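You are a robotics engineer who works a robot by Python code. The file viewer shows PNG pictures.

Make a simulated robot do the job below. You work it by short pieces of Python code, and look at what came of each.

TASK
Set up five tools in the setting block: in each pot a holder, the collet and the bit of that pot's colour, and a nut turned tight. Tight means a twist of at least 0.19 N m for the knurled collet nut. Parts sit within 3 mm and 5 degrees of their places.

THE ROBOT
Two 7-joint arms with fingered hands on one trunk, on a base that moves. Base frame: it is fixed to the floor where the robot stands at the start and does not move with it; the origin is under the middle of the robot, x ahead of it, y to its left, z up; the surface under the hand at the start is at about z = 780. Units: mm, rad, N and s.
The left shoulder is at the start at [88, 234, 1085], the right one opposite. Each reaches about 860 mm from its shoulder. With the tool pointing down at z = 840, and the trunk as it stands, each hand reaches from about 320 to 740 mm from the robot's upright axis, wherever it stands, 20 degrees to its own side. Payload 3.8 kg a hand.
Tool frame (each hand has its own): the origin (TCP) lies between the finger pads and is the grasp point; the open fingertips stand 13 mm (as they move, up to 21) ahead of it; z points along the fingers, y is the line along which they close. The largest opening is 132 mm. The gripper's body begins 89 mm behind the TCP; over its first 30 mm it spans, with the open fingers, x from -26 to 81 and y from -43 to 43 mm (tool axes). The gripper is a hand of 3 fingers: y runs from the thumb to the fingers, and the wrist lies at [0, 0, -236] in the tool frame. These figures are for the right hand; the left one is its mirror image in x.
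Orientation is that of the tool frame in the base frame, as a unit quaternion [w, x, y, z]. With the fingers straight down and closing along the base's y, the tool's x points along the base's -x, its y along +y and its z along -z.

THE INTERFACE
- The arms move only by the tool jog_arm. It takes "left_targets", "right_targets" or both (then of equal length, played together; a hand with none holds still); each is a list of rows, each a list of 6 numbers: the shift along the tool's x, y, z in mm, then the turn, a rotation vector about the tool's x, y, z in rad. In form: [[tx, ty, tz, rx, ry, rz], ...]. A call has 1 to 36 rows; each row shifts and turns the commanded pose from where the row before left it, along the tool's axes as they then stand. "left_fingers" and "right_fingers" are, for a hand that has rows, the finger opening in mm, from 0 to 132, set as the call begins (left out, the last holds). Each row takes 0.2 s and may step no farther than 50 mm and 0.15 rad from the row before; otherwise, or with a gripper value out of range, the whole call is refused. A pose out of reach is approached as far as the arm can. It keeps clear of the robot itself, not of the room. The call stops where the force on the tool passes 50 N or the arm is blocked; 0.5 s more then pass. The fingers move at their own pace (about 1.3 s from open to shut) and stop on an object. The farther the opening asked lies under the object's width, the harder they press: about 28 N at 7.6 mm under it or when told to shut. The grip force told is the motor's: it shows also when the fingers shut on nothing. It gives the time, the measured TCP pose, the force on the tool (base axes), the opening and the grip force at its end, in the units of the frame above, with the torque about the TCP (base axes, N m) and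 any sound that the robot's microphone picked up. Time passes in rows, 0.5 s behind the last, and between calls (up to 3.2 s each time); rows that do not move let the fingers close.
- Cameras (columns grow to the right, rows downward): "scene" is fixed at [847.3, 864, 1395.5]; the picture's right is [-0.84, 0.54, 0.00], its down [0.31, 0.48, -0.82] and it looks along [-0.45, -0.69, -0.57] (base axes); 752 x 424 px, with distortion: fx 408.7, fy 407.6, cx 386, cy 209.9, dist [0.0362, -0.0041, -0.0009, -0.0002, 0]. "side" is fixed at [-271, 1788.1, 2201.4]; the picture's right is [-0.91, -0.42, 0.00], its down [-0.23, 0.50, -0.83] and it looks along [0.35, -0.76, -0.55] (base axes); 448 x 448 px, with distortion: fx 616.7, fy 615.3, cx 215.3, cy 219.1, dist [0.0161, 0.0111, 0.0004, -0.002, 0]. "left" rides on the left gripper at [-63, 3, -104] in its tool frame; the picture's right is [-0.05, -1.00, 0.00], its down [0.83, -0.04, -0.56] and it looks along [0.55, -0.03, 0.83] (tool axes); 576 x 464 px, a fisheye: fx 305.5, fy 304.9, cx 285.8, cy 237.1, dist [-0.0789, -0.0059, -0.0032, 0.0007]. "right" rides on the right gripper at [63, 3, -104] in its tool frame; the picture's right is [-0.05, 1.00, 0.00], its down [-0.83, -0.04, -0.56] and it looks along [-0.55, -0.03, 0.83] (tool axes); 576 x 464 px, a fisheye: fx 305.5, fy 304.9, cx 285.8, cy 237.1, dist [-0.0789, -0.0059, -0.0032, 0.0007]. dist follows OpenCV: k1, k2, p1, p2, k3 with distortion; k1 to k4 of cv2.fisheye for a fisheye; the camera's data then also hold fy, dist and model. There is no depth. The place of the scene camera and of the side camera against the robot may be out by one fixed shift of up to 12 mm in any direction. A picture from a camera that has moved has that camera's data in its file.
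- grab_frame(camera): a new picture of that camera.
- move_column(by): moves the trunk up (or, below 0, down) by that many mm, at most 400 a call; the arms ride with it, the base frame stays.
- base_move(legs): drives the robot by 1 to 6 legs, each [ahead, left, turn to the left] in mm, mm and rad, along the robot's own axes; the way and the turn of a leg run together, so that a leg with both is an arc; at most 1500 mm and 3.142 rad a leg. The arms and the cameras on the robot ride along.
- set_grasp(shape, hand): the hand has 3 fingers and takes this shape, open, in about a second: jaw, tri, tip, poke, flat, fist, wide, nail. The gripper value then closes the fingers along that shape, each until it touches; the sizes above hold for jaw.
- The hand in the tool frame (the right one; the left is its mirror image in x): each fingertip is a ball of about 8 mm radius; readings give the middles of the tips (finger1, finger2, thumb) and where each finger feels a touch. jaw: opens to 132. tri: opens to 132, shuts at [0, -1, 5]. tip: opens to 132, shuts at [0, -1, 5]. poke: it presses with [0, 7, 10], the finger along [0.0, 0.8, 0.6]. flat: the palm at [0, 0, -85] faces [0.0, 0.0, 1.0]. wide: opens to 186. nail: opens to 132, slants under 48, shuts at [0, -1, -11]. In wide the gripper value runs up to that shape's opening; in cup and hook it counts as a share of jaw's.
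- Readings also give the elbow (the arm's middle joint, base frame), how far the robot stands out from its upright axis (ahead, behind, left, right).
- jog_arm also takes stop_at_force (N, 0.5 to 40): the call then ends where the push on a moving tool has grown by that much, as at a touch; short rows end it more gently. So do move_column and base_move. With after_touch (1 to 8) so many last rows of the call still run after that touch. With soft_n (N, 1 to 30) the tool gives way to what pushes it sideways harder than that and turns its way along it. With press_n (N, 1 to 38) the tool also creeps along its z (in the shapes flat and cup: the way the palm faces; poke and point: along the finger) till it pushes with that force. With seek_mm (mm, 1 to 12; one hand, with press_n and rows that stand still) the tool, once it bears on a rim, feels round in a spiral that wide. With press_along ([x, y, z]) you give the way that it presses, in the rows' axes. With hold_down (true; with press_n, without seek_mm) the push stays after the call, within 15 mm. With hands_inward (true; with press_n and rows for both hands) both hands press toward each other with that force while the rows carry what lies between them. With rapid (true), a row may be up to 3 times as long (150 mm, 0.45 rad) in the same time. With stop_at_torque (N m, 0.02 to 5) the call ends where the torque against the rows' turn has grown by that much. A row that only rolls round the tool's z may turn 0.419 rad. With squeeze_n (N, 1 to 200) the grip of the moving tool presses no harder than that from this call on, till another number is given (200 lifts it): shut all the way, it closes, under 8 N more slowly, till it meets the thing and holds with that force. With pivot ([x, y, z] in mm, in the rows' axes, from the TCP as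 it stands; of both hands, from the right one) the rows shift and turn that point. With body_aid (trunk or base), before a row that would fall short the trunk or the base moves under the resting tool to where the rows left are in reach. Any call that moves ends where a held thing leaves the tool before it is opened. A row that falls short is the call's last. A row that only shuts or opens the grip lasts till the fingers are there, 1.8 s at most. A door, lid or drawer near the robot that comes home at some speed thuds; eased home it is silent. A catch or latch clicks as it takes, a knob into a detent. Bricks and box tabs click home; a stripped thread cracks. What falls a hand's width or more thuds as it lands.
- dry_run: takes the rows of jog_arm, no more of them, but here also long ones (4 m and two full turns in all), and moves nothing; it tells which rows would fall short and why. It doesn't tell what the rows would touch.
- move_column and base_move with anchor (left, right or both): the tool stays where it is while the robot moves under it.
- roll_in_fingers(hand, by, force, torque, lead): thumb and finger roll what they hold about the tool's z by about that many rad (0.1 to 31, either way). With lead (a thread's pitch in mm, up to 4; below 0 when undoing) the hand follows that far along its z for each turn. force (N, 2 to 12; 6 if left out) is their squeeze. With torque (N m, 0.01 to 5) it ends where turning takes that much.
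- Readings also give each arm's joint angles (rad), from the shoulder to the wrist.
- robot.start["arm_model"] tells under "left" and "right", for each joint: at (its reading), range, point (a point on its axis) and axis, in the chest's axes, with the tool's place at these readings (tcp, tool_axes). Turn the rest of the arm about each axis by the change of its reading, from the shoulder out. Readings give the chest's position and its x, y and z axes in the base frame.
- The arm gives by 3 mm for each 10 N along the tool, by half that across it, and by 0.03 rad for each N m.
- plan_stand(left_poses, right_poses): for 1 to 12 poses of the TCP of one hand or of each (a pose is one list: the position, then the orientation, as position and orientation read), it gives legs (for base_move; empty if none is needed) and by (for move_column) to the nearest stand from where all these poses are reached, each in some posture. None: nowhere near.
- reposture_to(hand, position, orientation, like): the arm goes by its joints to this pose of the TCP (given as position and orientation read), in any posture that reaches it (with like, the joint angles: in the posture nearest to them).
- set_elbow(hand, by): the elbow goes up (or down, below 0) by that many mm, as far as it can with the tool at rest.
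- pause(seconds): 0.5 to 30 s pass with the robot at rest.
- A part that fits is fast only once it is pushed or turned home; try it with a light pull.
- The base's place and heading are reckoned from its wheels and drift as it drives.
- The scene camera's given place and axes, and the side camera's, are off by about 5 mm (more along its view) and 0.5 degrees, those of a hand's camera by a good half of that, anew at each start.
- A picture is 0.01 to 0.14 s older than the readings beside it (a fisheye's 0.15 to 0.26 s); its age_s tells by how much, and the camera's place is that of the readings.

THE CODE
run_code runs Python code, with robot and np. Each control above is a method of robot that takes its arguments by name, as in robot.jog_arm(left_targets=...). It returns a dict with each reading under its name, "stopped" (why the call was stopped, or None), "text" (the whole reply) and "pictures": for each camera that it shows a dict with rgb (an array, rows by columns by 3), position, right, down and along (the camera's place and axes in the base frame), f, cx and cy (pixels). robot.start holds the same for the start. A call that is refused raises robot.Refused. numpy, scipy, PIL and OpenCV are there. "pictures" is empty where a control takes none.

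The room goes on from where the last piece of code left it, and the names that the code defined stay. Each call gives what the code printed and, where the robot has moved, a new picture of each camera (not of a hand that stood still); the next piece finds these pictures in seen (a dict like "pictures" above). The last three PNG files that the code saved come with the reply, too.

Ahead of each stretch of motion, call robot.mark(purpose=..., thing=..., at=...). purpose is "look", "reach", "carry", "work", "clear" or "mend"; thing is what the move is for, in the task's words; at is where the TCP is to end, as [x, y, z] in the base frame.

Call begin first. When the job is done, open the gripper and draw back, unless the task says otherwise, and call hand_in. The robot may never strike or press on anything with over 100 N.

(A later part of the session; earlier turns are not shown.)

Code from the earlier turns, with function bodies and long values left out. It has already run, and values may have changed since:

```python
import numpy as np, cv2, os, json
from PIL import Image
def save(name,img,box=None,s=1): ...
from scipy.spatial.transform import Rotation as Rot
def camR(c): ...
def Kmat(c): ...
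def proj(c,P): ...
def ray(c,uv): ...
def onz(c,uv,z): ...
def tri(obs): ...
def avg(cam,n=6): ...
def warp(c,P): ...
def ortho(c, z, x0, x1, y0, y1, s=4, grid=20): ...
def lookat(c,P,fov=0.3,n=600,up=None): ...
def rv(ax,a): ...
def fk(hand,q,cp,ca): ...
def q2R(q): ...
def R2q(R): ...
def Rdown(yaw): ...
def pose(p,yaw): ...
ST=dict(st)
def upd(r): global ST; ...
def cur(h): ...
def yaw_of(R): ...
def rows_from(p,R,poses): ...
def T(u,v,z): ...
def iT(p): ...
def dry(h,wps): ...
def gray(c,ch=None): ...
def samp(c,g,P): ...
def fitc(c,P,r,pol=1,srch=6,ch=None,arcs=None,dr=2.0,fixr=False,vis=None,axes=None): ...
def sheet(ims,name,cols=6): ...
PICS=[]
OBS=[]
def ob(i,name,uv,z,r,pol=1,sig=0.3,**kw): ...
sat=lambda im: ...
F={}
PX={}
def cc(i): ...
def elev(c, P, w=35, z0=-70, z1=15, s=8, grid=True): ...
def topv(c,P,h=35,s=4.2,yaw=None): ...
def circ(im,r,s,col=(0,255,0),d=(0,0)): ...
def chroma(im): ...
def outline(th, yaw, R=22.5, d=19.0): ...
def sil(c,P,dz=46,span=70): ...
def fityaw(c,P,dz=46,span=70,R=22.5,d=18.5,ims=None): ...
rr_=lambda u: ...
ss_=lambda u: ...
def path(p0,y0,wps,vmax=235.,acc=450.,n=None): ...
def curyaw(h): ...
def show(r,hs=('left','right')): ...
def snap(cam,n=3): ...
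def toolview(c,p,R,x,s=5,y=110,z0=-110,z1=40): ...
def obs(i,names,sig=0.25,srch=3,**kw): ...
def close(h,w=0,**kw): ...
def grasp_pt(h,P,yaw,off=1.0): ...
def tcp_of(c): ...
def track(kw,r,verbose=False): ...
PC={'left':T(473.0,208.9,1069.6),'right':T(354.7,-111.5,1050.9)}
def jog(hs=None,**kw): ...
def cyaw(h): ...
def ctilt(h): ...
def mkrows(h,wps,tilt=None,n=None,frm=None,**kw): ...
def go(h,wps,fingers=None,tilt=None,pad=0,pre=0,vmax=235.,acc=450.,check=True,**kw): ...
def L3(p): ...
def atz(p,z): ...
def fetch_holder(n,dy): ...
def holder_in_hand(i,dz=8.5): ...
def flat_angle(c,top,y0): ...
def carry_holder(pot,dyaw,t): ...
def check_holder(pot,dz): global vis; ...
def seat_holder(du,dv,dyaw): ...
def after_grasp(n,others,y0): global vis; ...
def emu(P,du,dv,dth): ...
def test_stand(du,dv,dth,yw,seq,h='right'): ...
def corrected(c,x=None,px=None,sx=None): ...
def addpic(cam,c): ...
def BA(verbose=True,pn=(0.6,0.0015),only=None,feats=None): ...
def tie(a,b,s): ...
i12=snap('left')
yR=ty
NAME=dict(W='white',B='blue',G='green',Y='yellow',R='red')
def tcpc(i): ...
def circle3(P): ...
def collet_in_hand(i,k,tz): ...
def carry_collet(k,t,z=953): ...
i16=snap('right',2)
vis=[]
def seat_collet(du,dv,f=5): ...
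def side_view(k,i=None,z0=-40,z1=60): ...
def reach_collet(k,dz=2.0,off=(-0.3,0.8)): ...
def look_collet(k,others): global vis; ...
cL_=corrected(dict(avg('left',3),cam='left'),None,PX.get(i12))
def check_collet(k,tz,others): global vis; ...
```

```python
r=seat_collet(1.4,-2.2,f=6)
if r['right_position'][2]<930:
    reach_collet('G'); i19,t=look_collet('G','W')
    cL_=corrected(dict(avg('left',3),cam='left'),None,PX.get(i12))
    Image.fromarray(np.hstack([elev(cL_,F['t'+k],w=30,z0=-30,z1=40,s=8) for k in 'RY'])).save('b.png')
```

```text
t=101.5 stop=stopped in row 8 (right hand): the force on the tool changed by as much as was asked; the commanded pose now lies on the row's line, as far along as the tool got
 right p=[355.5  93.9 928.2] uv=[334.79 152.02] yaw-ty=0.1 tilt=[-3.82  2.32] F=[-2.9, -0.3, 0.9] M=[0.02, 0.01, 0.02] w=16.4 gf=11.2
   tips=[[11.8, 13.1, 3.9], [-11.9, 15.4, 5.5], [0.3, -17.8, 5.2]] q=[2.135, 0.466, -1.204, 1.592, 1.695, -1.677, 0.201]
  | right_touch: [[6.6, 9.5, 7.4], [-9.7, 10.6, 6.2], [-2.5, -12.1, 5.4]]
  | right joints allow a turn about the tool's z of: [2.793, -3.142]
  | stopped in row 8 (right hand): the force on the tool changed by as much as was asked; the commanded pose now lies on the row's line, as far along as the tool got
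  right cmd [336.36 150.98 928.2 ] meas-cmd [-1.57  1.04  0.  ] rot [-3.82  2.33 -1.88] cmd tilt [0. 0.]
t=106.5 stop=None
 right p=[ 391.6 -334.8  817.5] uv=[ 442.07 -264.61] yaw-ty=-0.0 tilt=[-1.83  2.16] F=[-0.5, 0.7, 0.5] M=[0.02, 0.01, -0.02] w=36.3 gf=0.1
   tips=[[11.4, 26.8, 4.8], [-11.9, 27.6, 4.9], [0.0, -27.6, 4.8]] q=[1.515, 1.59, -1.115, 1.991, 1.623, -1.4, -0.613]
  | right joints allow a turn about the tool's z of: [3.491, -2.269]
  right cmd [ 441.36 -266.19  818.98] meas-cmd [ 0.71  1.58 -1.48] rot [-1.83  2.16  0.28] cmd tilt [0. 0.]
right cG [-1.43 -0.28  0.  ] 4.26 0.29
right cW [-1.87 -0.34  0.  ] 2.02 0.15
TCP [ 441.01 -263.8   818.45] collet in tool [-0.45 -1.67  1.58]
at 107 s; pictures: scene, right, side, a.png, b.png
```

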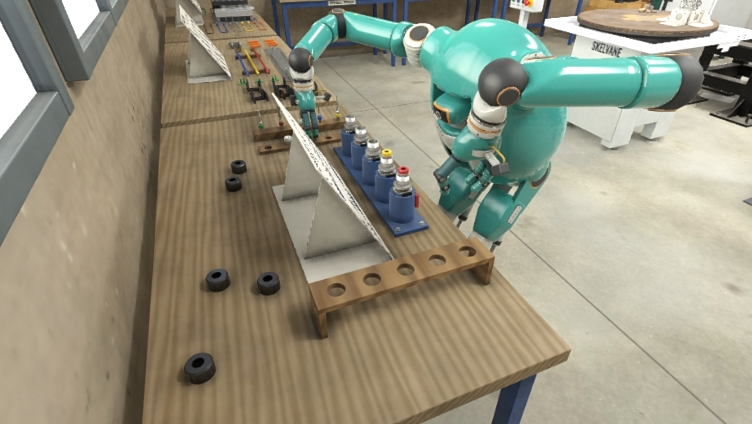

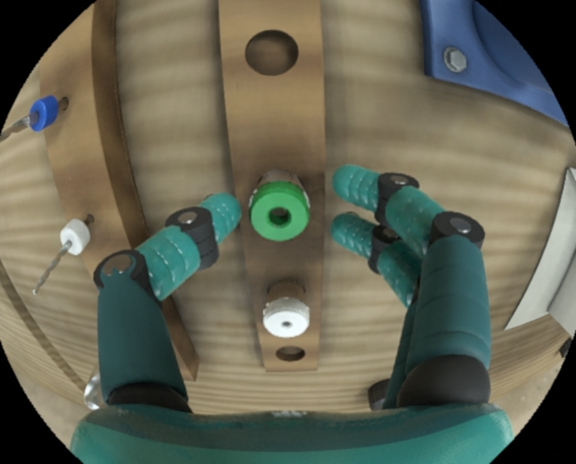

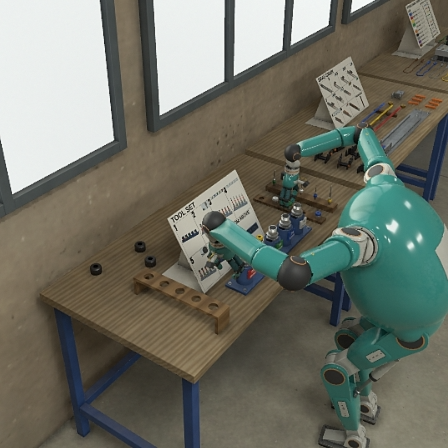

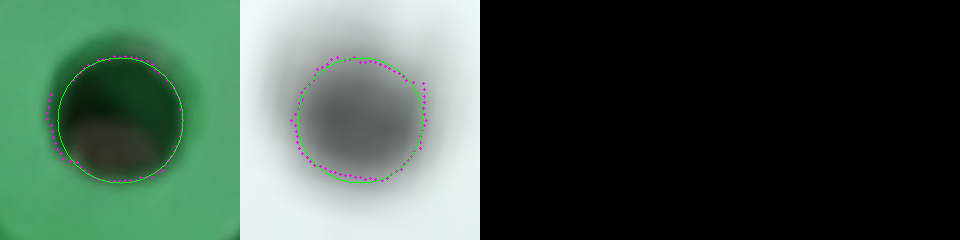

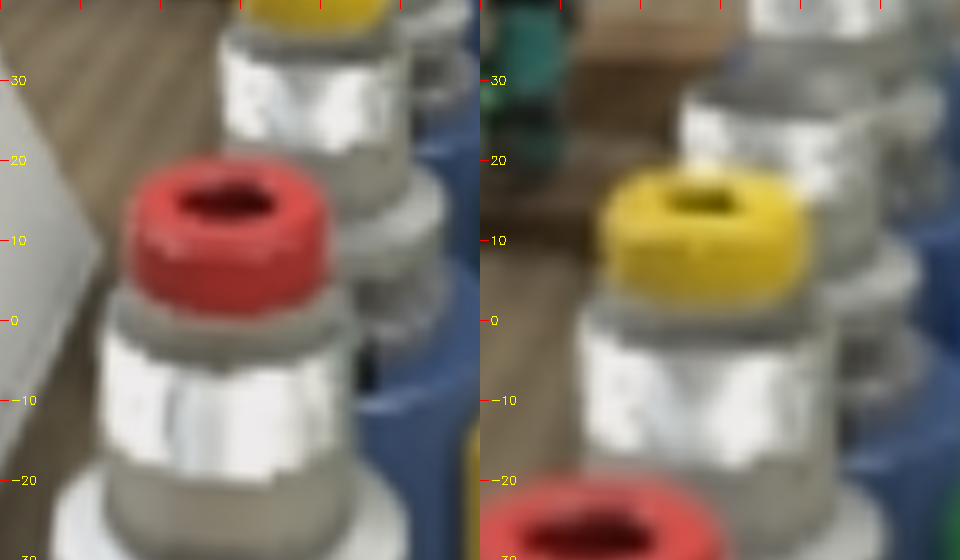

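```python
close('right',0,squeeze_n=12)
assert len(ST.get('right_touch',[]))==3
carry_collet('G',(-1.2,1.3),z=955); i20,d=check_collet('G',1.2,'B')
```

```text
t=107.8 stop=None
 right p=[ 391.5 -334.9  817.7] uv=[ 441.99 -264.72] yaw-ty=-0.0 tilt=[-1.83  2.16] F=[0.2, -1.0, 0.1] M=[0.0, 0.04, -0.02] w=18.7 gf=0.2
   tips=[[12.1, 12.0, 4.7], [-12.3, 17.7, 6.4], [0.8, -21.3, 4.8]] q=[1.515, 1.592, -1.115, 1.991, 1.623, -1.4, -0.613]
  | left_mean force: [0.18, 0.03, 0.12]
  | right_mean force: [-0.14, -0.16, -0.01]
  | right_touch: [[4.9, 7.4, 5.3], -, [-2.2, -13.2, 4.9]]
  | right joints allow a turn about the tool's z of: [3.491, -2.269]
  right cmd [ 441.36 -266.19  818.98] meas-cmd [ 0.62  1.46 -1.28] rot [-1.83  2.16  0.28] cmd tilt [0. 0.]
t=111.4 stop=None
 right p=[340.7   1.7 953.1] uv=[335.62  58.64] yaw-ty=-0.0 tilt=[-1.83  2.16] F=[0.0, 0.1, -1.1] M=[0.0, 0.03, -0.03] w=15.5 gf=12.2
   tips=[[11.6, 4.9, 3.9], [-11.9, 16.1, 4.8], [0.1, -18.5, 3.1]] q=[2.105, 0.745, -1.129, 1.885, 1.787, -1.726, 0.237]
  | left_mean force: [0.28, 0.01, 0.05]
  | right_mean force: [-0.08, 0.01, -1.13]
  | right_touch: [[5.4, 2.8, 4.2], [-10.3, 10.8, 5.5], [-2.2, -11.5, 3.8]]
  | right joints allow a turn about the tool's z of: [2.793, -3.142]
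  right cmd [334.92  58.07 955.  ] meas-cmd [ 0.7   0.58 -1.9 ] rot [-1.83  2.16  0.28] cmd tilt [ 0. -0.]
right tB [ 0.98 -1.45  0.  ] 12.72 0.14
collet hole [339.49  60.65 952.42] 4.03 in tool [-4.07  1.15  1.19] | outer [-3.69  0.51  1.19] 11.37 | tips (array([-5.69, -1.13]), np.float64(18.31225233994096))
collet - holder [ 3.35  1.38 38.66]
at 111 s; pictures: scene, right, side, a.png, b.png
```

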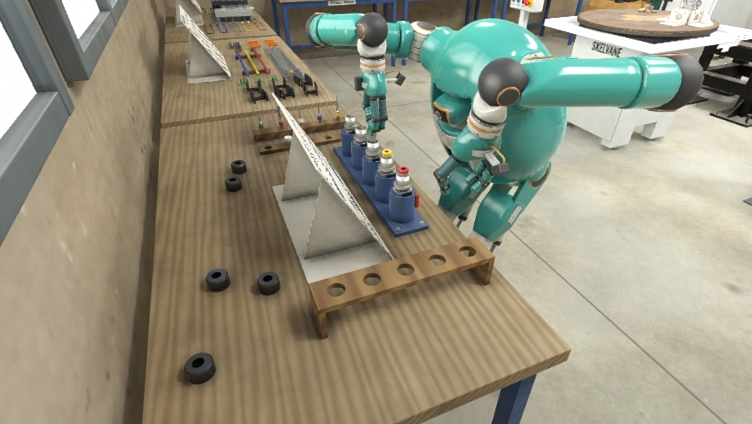

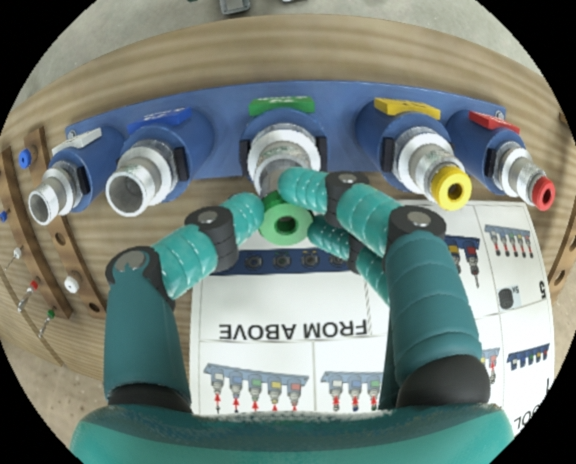

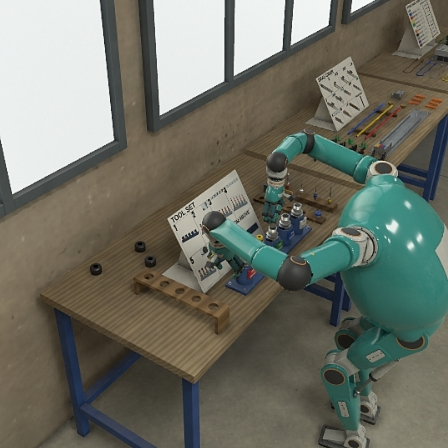

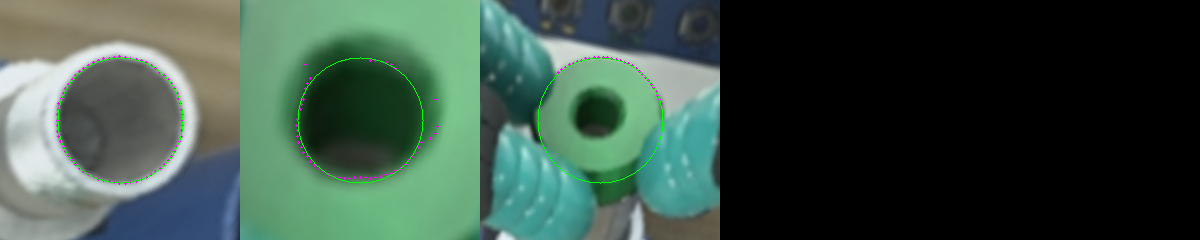

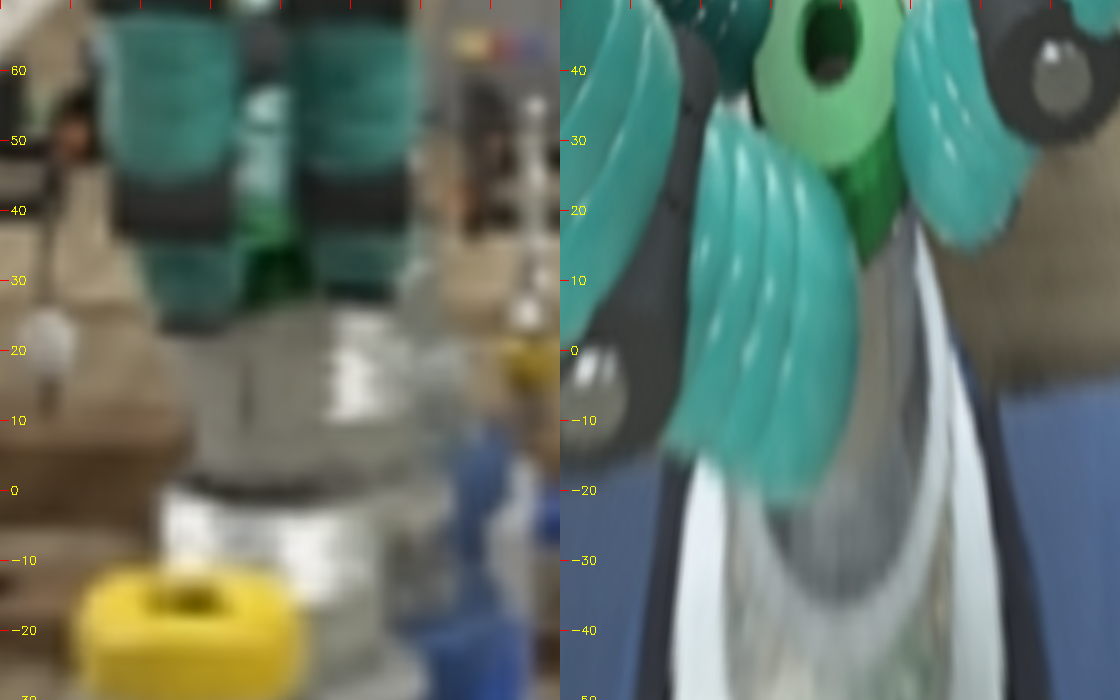

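```python
p=PC['right']; a=p+T(-2.6,-1.0,-2)
r=go('right',[(a,yR,20,1.5),(atz(a,917),yR,25)],stop_at_force=6,check=False)
side_view('G')
```

```text
t=113.5 stop=stopped in row 8 (right hand): the force on the tool changed by as much as was asked; the commanded pose now lies on the row's line, as far along as the tool got
 right p=[336.2   2.8 931. ] uv=[331.    58.98] yaw-ty=-0.0 tilt=[-1.83  2.16] F=[-0.4, -0.4, 0.6] M=[0.02, -0.03, 0.01] w=16.3 gf=12.4
   tips=[[11.8, 4.4, 3.2], [-11.6, 15.8, 3.5], [0.1, -18.5, 3.1]] q=[2.065, 0.737, -1.15, 1.918, 1.744, -1.698, 0.257]
  | right_touch: [[5.0, 3.3, 3.7], [-9.5, 10.6, 4.2], [-1.6, -11.8, 4.1]]
  | right joints allow a turn about the tool's z of: [2.793, -3.142]
  | stopped in row 8 (right hand): the force on the tool changed by as much as was asked; the commanded pose now lies on the row's line, as far along as the tool got
  right cmd [332.32  57.07 931.  ] meas-cmd [-1.32  1.91  0.  ] rot [-1.83  2.16  0.28] cmd tilt [ 0. -0.]
at 114 s; pictures: scene, right, side, b.png
```

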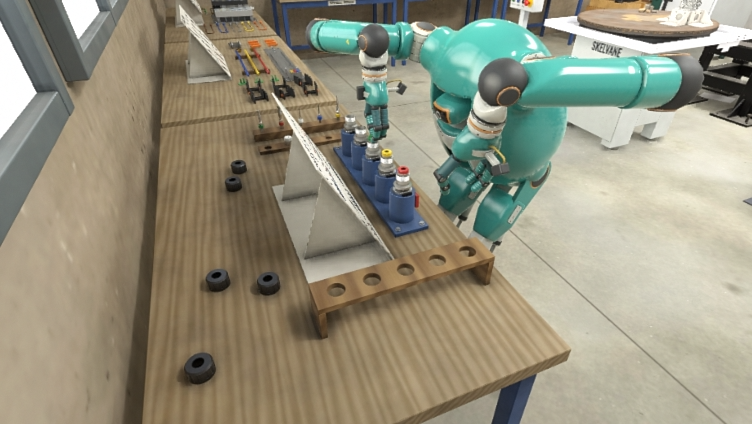

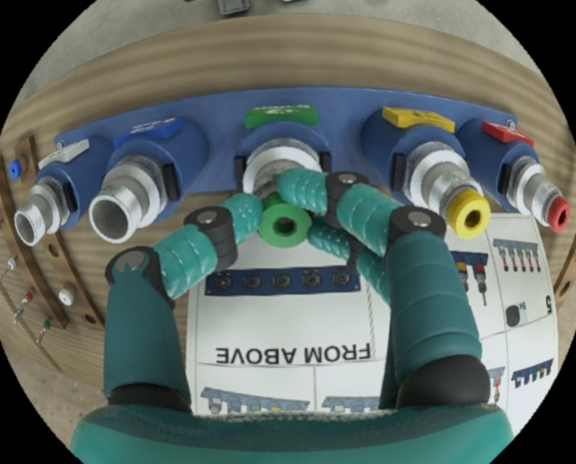

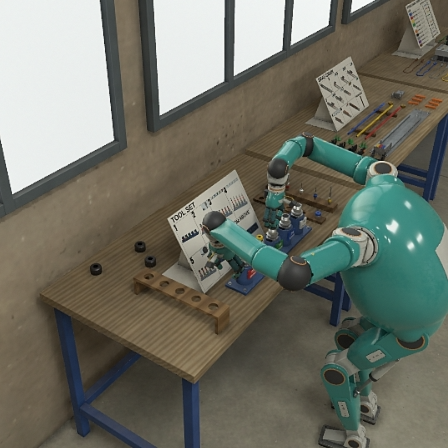

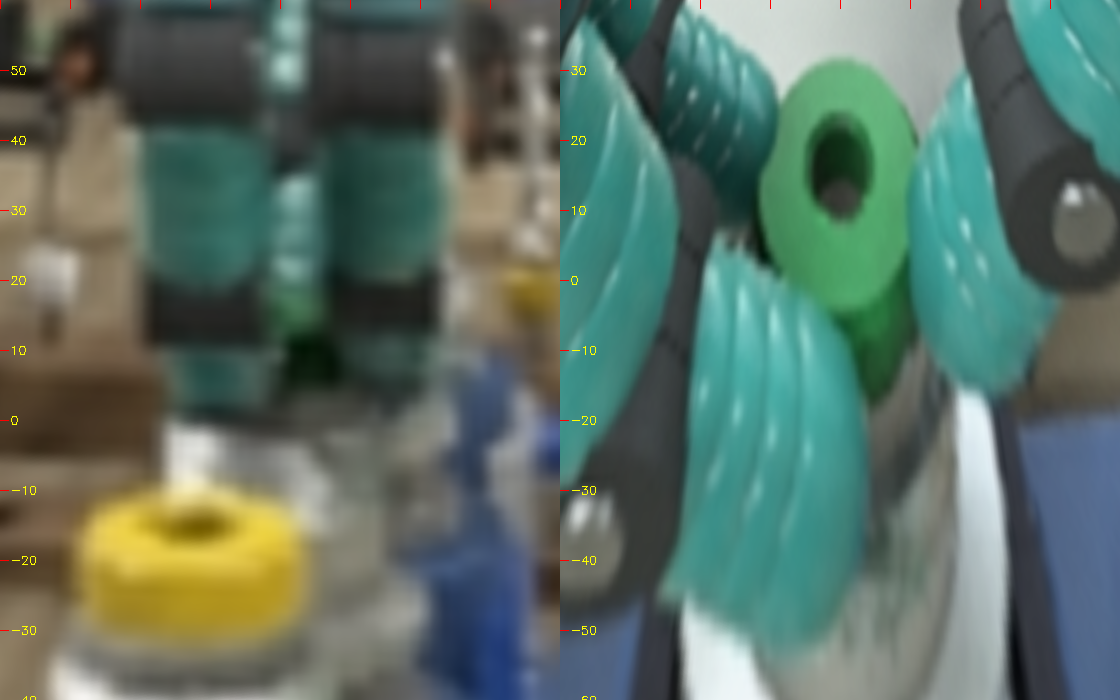

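```python
reach_collet('B',dz=1.0,off=(0.3,0.8)); i21,t=look_collet('B','')
cL_=corrected(dict(avg('left',3),cam='left'),None,PX.get(i12))
Image.fromarray(np.hstack([elev(cL_,F['t'+k],w=30,z0=-30,z1=40,s=8) for k in 'RYG'])).save('b.png')
```

```text
t=118.1 stop=None
 right p=[ 257.5 -312.8  815.4] uv=[ 306.18 -265.34] yaw-ty=-0.0 tilt=[-1.83  2.16] F=[0.4, -0.5, -0.5] M=[0.03, 0.03, 0.01] w=37.2 gf=0.0
   tips=[[11.1, 27.0, 5.1], [-12.0, 26.9, 5.7], [0.1, -28.5, 3.8]] q=[1.346, 1.854, -1.051, 2.491, 1.578, -1.25, -0.356]
  | right joints allow a turn about the tool's z of: [3.316, -2.618]
  right cmd [ 305.91 -266.56  817.85] meas-cmd [ 0.27  1.22 -2.45] rot [-1.83  2.16  0.28] cmd tilt [ 0. -0.]
right cB [-1.95 -0.07  0.  ] 3.28 0.38
TCP [ 306.4  -264.35  815.13] collet in tool [ 1.04 -1.5  -1.39]
at 118 s; pictures: scene, right, side, a.png, b.png
```

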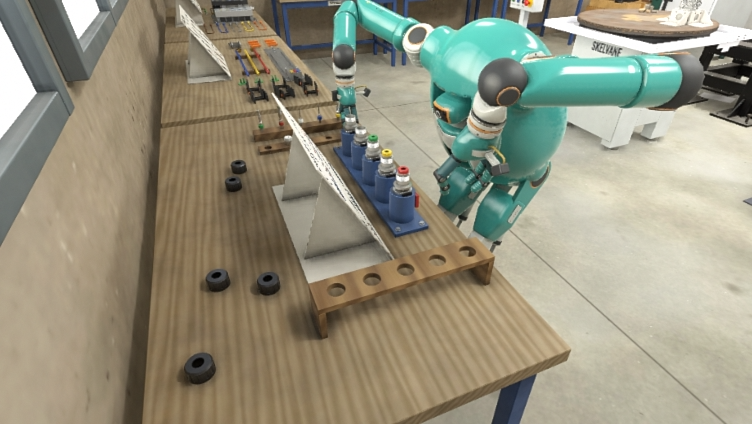

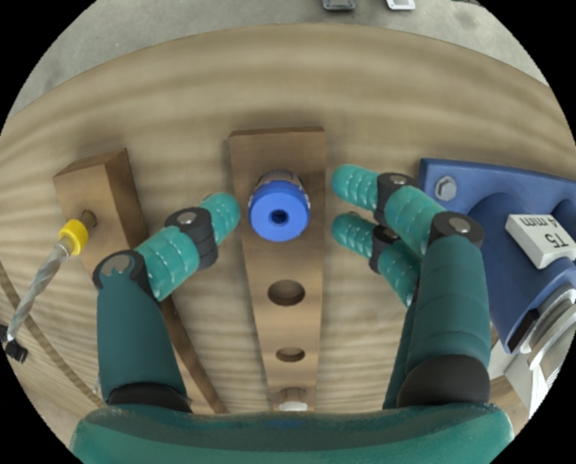

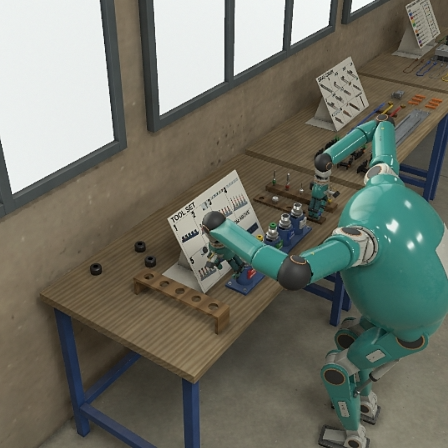

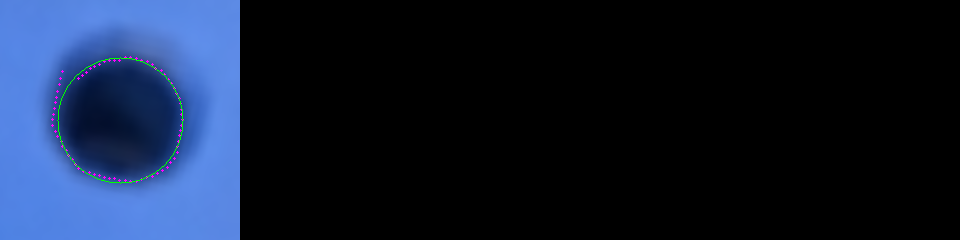

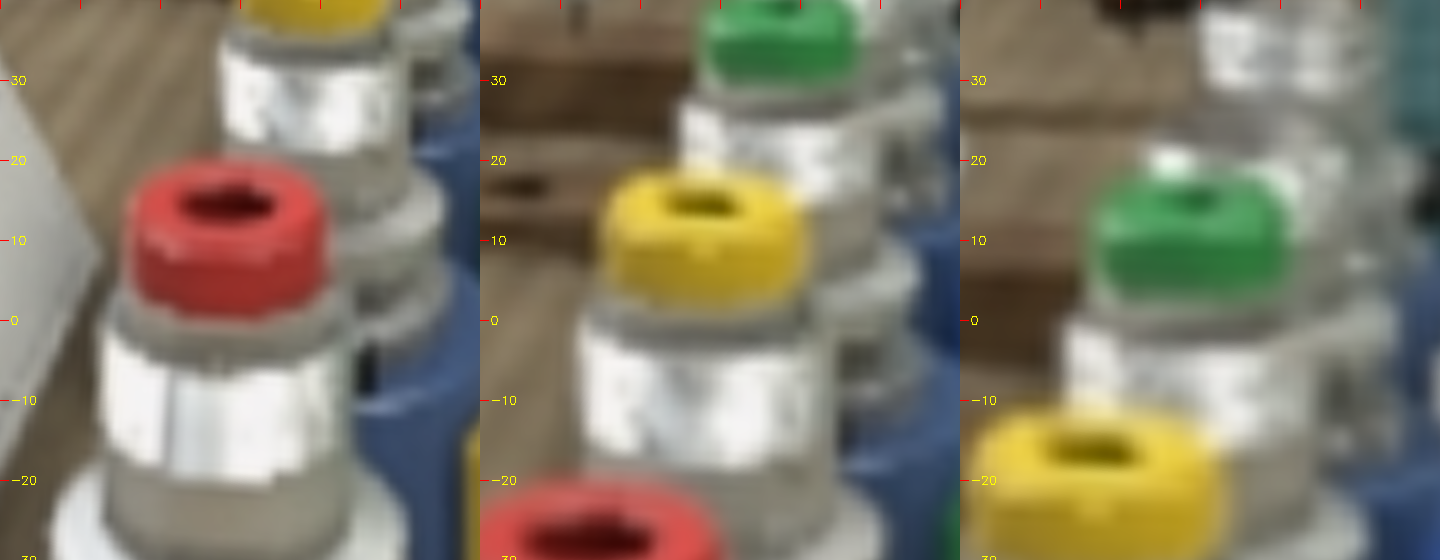

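```python
r=jog(right_targets=[[0.]*6]*5,right_fingers=15,squeeze_n=20)
```

```text
t=120.2 stop=None
 right p=[ 257.5 -312.8  816.4] uv=[ 306.18 -265.34] yaw-ty=-0.0 tilt=[0.17 1.99] F=[-0.4, -3.0, 0.7] M=[-0.01, -0.01, -0.02] w=19.6 gf=16.2
   tips=[[12.2, 12.9, 4.2], [-12.0, 16.9, 5.1], [0.4, -18.0, 2.9]] q=[1.346, 1.855, -1.051, 2.491, 1.58, -1.251, -0.356]
  | left_mean force: [-0.03, -0.16, 0.12]
  | right_mean force: [-0.58, -1.41, 0.3]
  | right_touch: [[7.0, 9.8, 4.7], [-9.0, 11.9, 4.4], [-1.7, -12.3, 4.0]]
  | right joints allow a turn about the tool's z of: [3.316, -2.618]
  right cmd [ 305.91 -266.56  817.85] meas-cmd [ 0.27  1.22 -1.45] rot [0.17 1.99 0.28] cmd tilt [ 0. -0.]
at 120 s; pictures: scene, right, side
```

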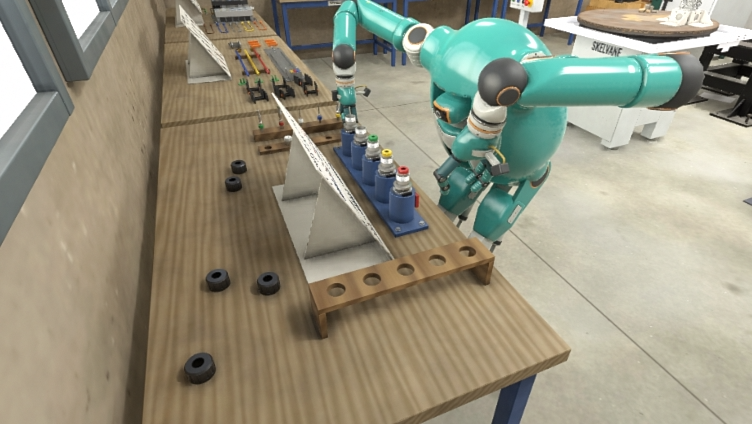

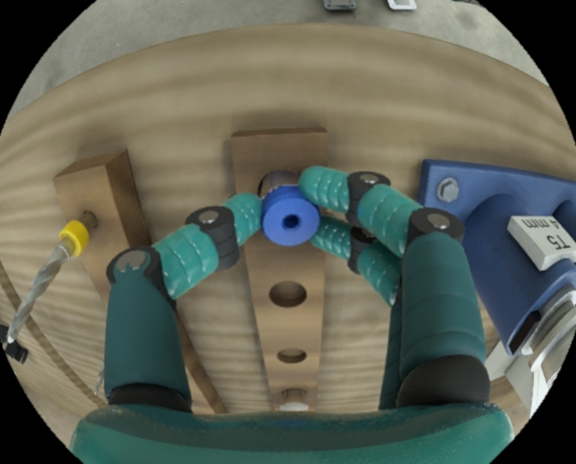

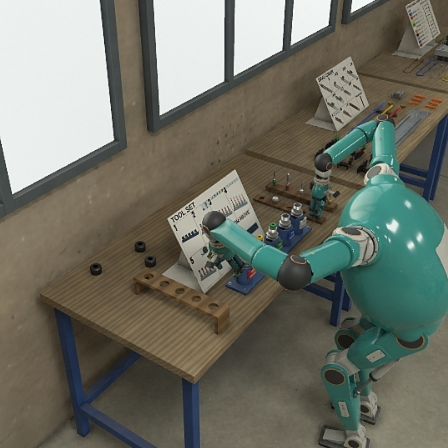

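```python
i22=snap('right',2); vis=[]; PX[i22]=PX[i21].copy()
print(iT(tcp_of(PICS[i22])[0]),iT(tcp_of(PICS[i21])[0]))
top,t=collet_in_hand(i22,'B',-0.5); print(iT(top-F['cB']))
Image.fromarray(np.hstack([elev(cc(i21),F['cB'],w=30,z0=-70,z1=30,s=8),elev(cc(i22),F['cB'],w=30,z0=-70,z1=30,s=8)])).save('b.png')
```

```text
[ 305.34 -264.84  816.55] [ 305.34 -264.44  814.53]
collet hole [ 308.35 -261.61  817.65] 3.18 in tool [-1.93  3.14 -0.51] | outer [-2.16  2.34 -0.51] 11.97 | tips (array([-2.24,  0.71]), np.float64(18.899111549376578))
[2.98 4.24 1.13]
at 120 s; pictures: b.png
```

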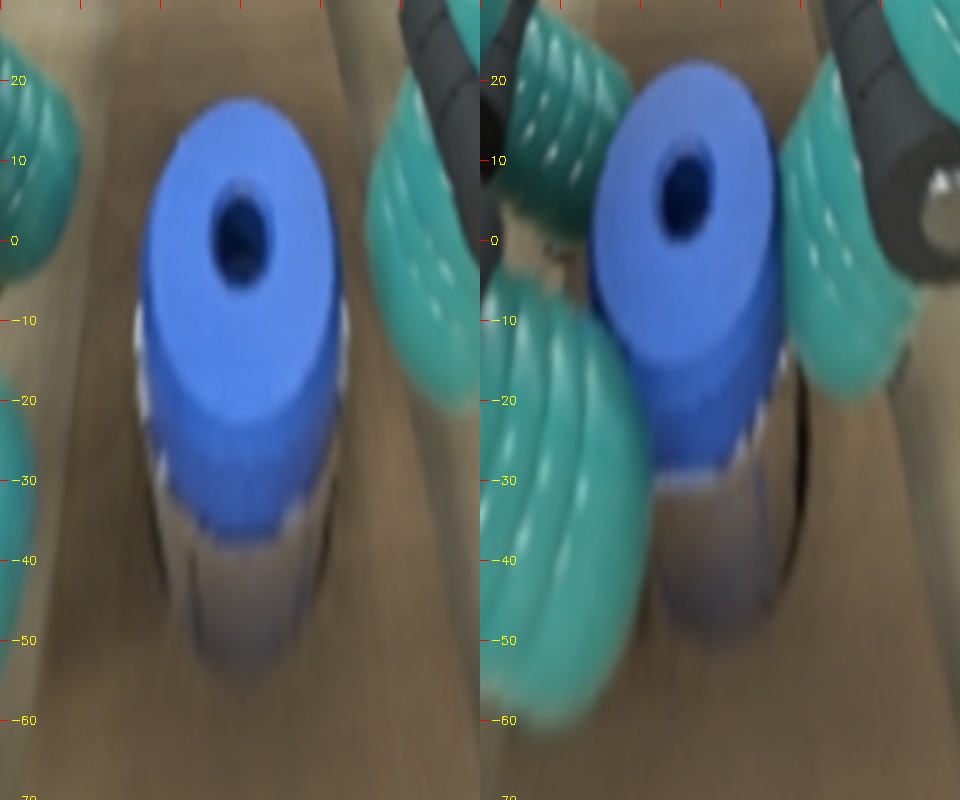

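```python
def carry_collet(k,t,z=955,tilt=None):
    p=PC['right']; Rt=Rdown(yR)@Rot.from_rotvec(tilt if tilt is not None else [0,0,0]).as_matrix(); tgt=atz(F['t'+k]-Rt@np.array([t[0],t[1],0]),z)
    robot.mark(purpose='carry',thing='%s collet into the holder in the %s pot'%(NAME[k],NAME[k]),at=L3(atz(tgt,928)))
    u0=iT(p)[0]; u1=iT(tgt)[0]
    wps=[(p+[0,0,14],yR,45,4),(atz(p,880),yR,150,25),(T(u1+(u0-u1)*0.25,-215,980),yR,None,45),(atz(tgt,980),yR,None,16),(tgt,yR,60)]
    go('right',wps,pad=2,tilt=tilt)
carry_collet('B',(-2.0,3.2),z=957,tilt=[-0.095,-0.055,0]); i23,d=check_collet('B',-0.5,'W')
```

```text
t=123.2 stop=None
 right p=[323.3 -92.3 954.3] uv=[334.18 -36.94] yaw-ty=0.1 tilt=[-94.89 -54.33] F=[0.0, 0.4, -0.6] M=[-0.01, 0.02, -0.02] w=18.7 gf=13.4
   tips=[[11.8, 14.3, 3.5], [-12.0, 16.9, 5.1], [-0.1, -17.5, 3.3]] q=[1.908, 1.07, -0.935, 2.213, 1.772, -1.709, 0.204]
  | left_mean force: [0.2, 0.0, 0.01]
  | right_mean force: [0.02, -0.01, -0.88]
  | right_touch: [[7.0, 9.6, 4.1], [-10.5, 12.0, 4.9], [-1.8, -11.5, 4.4]]
  | right joints allow a turn about the tool's z of: [2.793, -3.142]
  right cmd [334.34 -39.08 957.  ] meas-cmd [-0.16  2.14 -2.7 ] rot [ 0.02  0.81 -1.51] cmd tilt [-95. -55.]
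right tW [-0.5  -0.35  0.  ] 12.59 0.14
collet hole [336.1  -33.74 954.47] 3.36 in tool [-1.96  3.22 -0.08] | outer [-2.42  3.32 -0.05] 12.14 | tips (array([-1.67,  1.21]), np.float64(18.780518092979975))
collet - holder [-0.18  2.21 40.82]
at 123 s; pictures: scene, right, side, a.png, b.png
```

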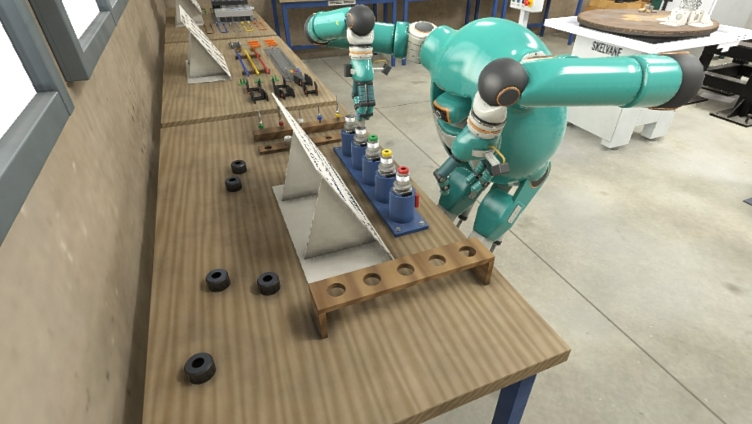

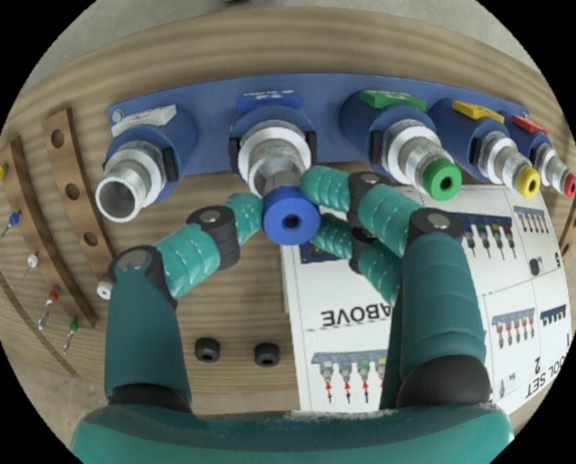

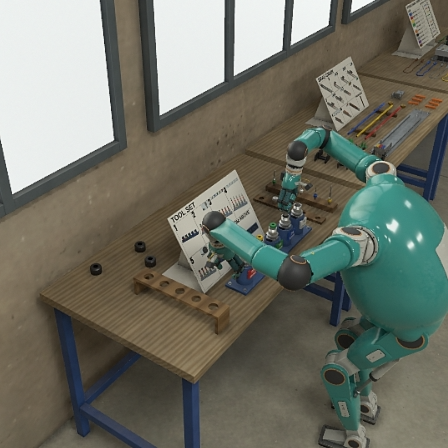

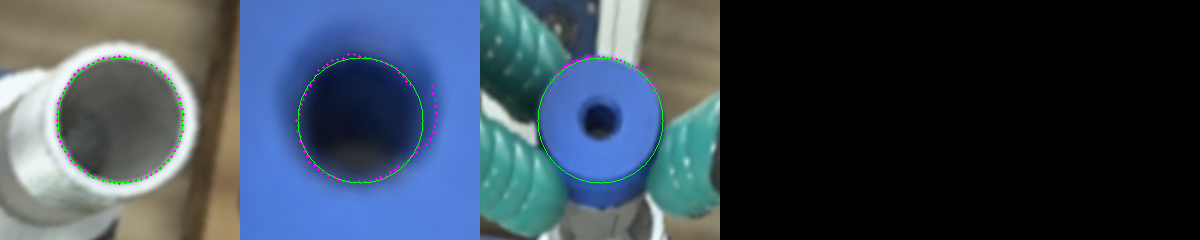

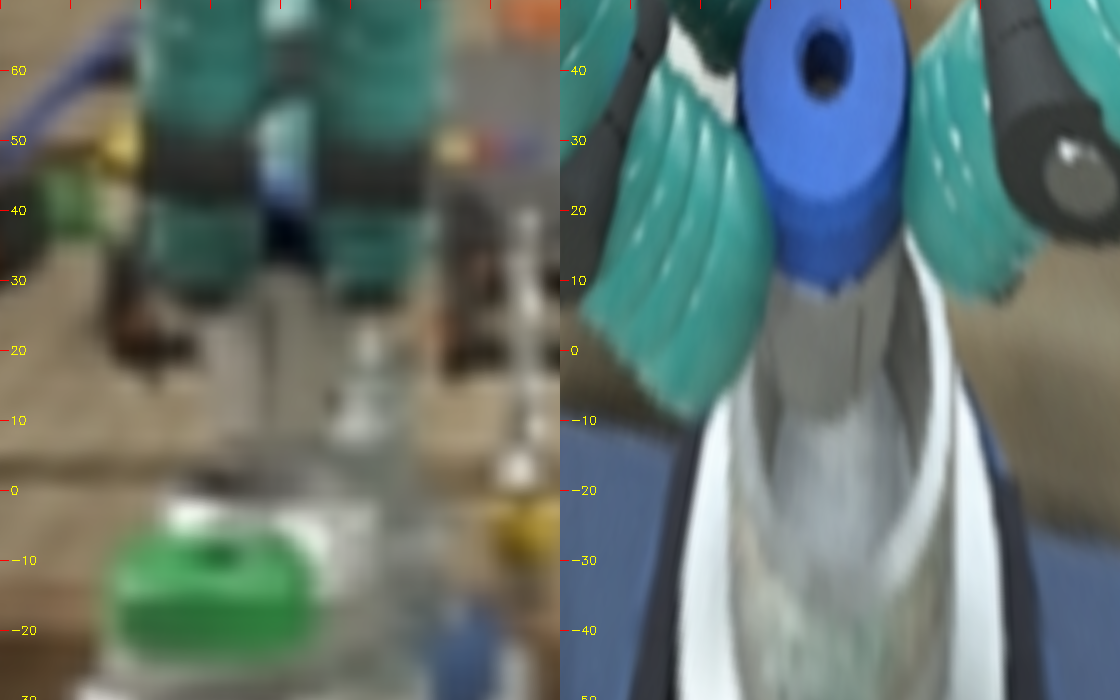

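```python
def seat_collet(du,dv,f=6):
    p=PC['right']; a=p+T(du,dv,-5)
    return go('right',[(a,cyaw('right'),25,3),(atz(a,917),cyaw('right'),25)],stop_at_force=f,check=False,tilt='keep')
r=seat_collet(0.2,-1.5)
if r['right_position'][2]<930.5:
    reach_collet('W',dz=1.5,off=(-1.0,2.5)); i24,t=look_collet('W','')
    cL_=corrected(dict(avg('left',3),cam='left'),None,PX.get(i12))
    Image.fromarray(np.hstack([elev(cL_,F['t'+k],w=22,z0=-30,z1=40,s=8) for k in 'RYGB'])).save('b.png')
```

```text
t=125.5 stop=stopped in row 9 (right hand): the force on the tool changed by as much as was asked; the commanded pose now lies on the row's line, as far along as the tool got
 right p=[324.1 -95.3 926. ] uv=[335.47 -39.77] yaw-ty=-0.0 tilt=[-95.11 -56.23] F=[0.3, 0.5, 2.5] M=[0.04, 0.0, 0.0] w=19.0 gf=15.4
   tips=[[11.6, 12.6, 4.3], [-12.0, 16.9, 5.1], [-0.1, -17.1, 2.8]] q=[1.847, 1.072, -0.962, 2.244, 1.7, -1.676, 0.202]
  | right_touch: [[6.9, 9.9, 7.3], [-9.8, 11.4, 5.6], [-2.5, -10.5, 3.9]]
  | right joints allow a turn about the tool's z of: [2.793, -3.142]
  | stopped in row 9 (right hand): the force on the tool changed by as much as was asked; the commanded pose now lies on the row's line, as far along as the tool got
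  right cmd [334.54 -40.58 926.  ] meas-cmd [0.93 0.81 0.  ] rot [-0.08 -1.27  0.39] cmd tilt [-95. -55.]
t=129.9 stop=None
 right p=[ 456.3 -349.7  816.7] uv=[ 508.35 -268.48] yaw-ty=0.1 tilt=[-0.17 -1.99] F=[-0.2, -0.3, -0.3] M=[0.03, -0.01, 0.0] w=38.4 gf=0.2
   tips=[[11.1, 26.5, 4.9], [-11.9, 27.5, 4.9], [0.9, -27.5, 4.1]] q=[1.449, 1.41, -0.956, 1.696, 1.557, -1.527, -0.764]
  | right joints allow a turn about the tool's z of: [3.665, -2.094]
  right cmd [ 508.42 -268.14  817.77] meas-cmd [-0.07 -0.34 -1.07] rot [-0.17 -1.99 -1.88] cmd tilt [ 0. -0.]
right cW [-1.62 -0.54  0.  ] 2.17 0.32
TCP [ 508.3  -267.    816.92] collet in tool [-0.85  1.26  0.69]
at 130 s; pictures: scene, right, side, a.png, b.png
```

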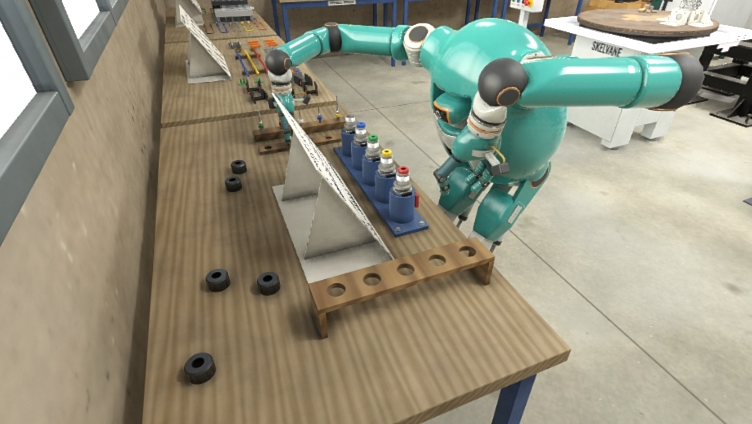

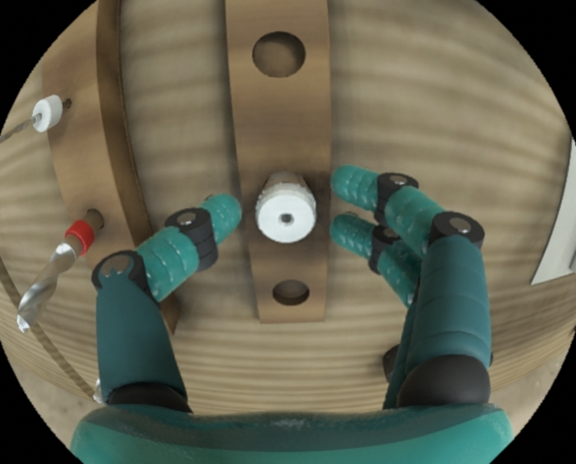

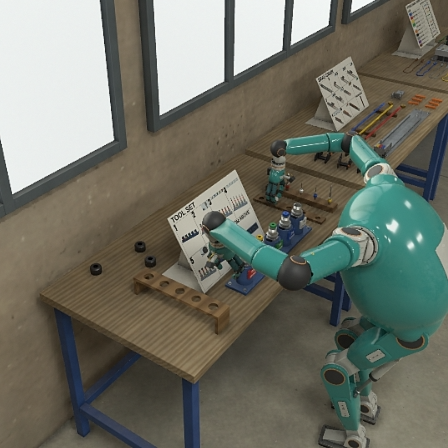

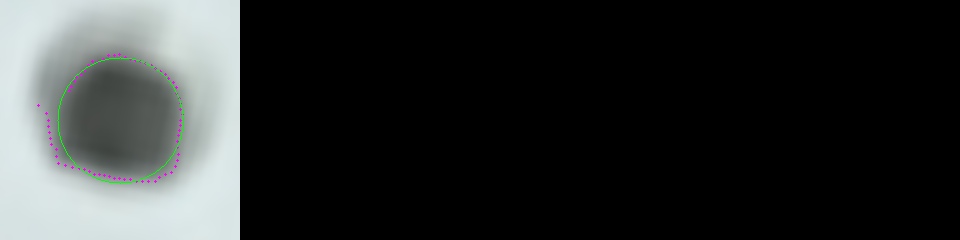

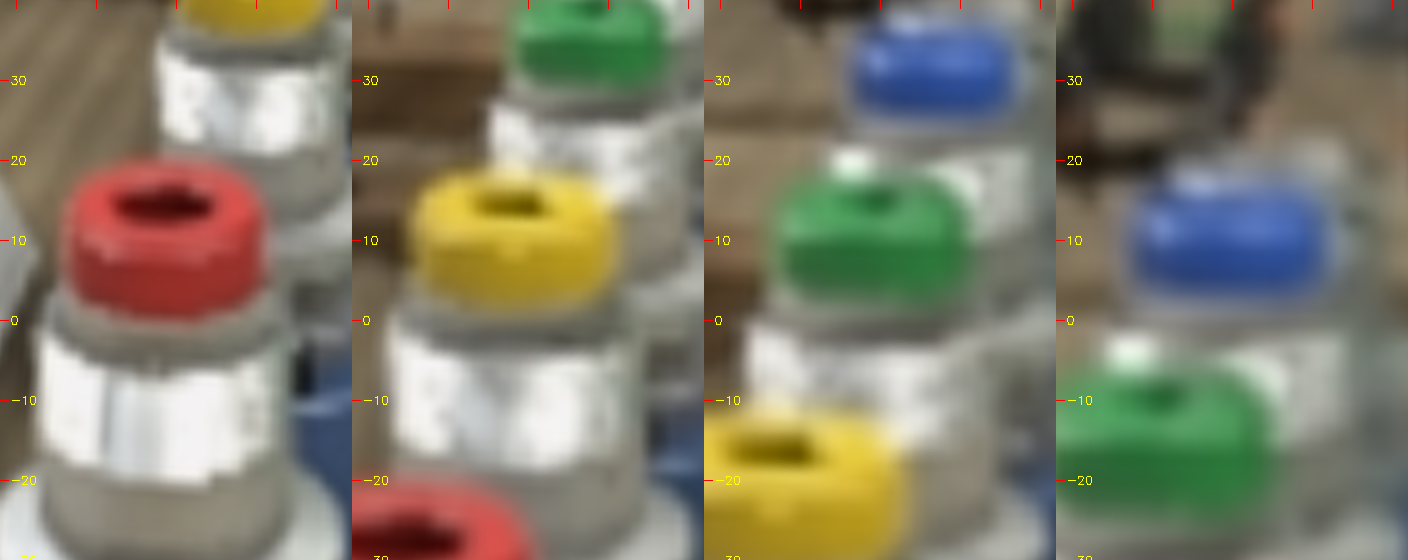

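```python
r=jog(right_targets=[[0.]*6]*3,right_fingers=15.5,squeeze_n=20)
assert all(isinstance(a,list) for a in ST['right_touch'])
carry_collet('W',(-1.5,3.2),z=956); i25,d=check_collet('W',0.7,'')
```

```text
t=131.8 stop=None
 right p=[ 456.1 -349.9  817.1] uv=[ 508.19 -268.71] yaw-ty=0.1 tilt=[-0.17 -1.99] F=[-0.1, -0.5, 0.8] M=[0.01, 0.0, 0.0] w=18.2 gf=9.4
   tips=[[12.2, 11.8, 4.3], [-12.3, 18.1, 5.4], [0.5, -17.9, 3.7]] q=[1.449, 1.41, -0.956, 1.698, 1.557, -1.527, -0.763]
  | left_mean force: [-0.01, 0.01, 0.05]
  | right_mean force: [-0.02, -0.02, -0.01]
  | right_touch: [[6.9, 9.2, 4.1], [-10.7, 12.1, 4.5], [-1.8, -10.3, 4.2]]
  | right joints allow a turn about the tool's z of: [3.665, -2.094]
  right cmd [ 508.42 -268.14  817.77] meas-cmd [-0.24 -0.57 -0.67] rot [-0.17 -1.99 -1.88] cmd tilt [ 0. -0.]
t=134.7 stop=None
 right p=[ 306.2 -188.4  955.9] uv=[ 333.39 -134.55] yaw-ty=0.1 tilt=[ 1.83 -2.16] F=[0.5, -1.0, -1.3] M=[0.02, 0.0, -0.04] w=18.7 gf=11.6
   tips=[[12.1, 12.2, 3.0], [-12.3, 18.1, 5.4], [0.2, -16.2, 2.8]] q=[1.817, 1.337, -0.866, 2.279, 1.895, -1.77, 0.017]
  | left_mean force: [-0.28, 0.31, 0.27]
  | right_mean force: [0.19, -0.27, -1.43]
  | right_touch: [[7.5, 9.1, 3.8], [-10.6, 13.0, 5.1], [-1.8, -10.4, 4.2]]
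  | right joints allow a turn about the tool's z of: [2.967, -2.967]
  right cmd [ 334.76 -134.14  956.  ] meas-cmd [-1.37 -0.41 -0.1 ] rot [ 1.82 -2.16 -1.88] cmd tilt [0. 0.]
collet hole [ 336.24 -130.05  955.65] 2.13 in tool [-2.88  3.42  0.71] | outer [-3.14  3.15  0.71] 11.76 | tips (array([-3.29,  1.96]), np.float64(18.48814751897293))
collet - holder [-0.02  0.89 42.12]
at 135 s; pictures: scene, right, side, a.png, b.png
```

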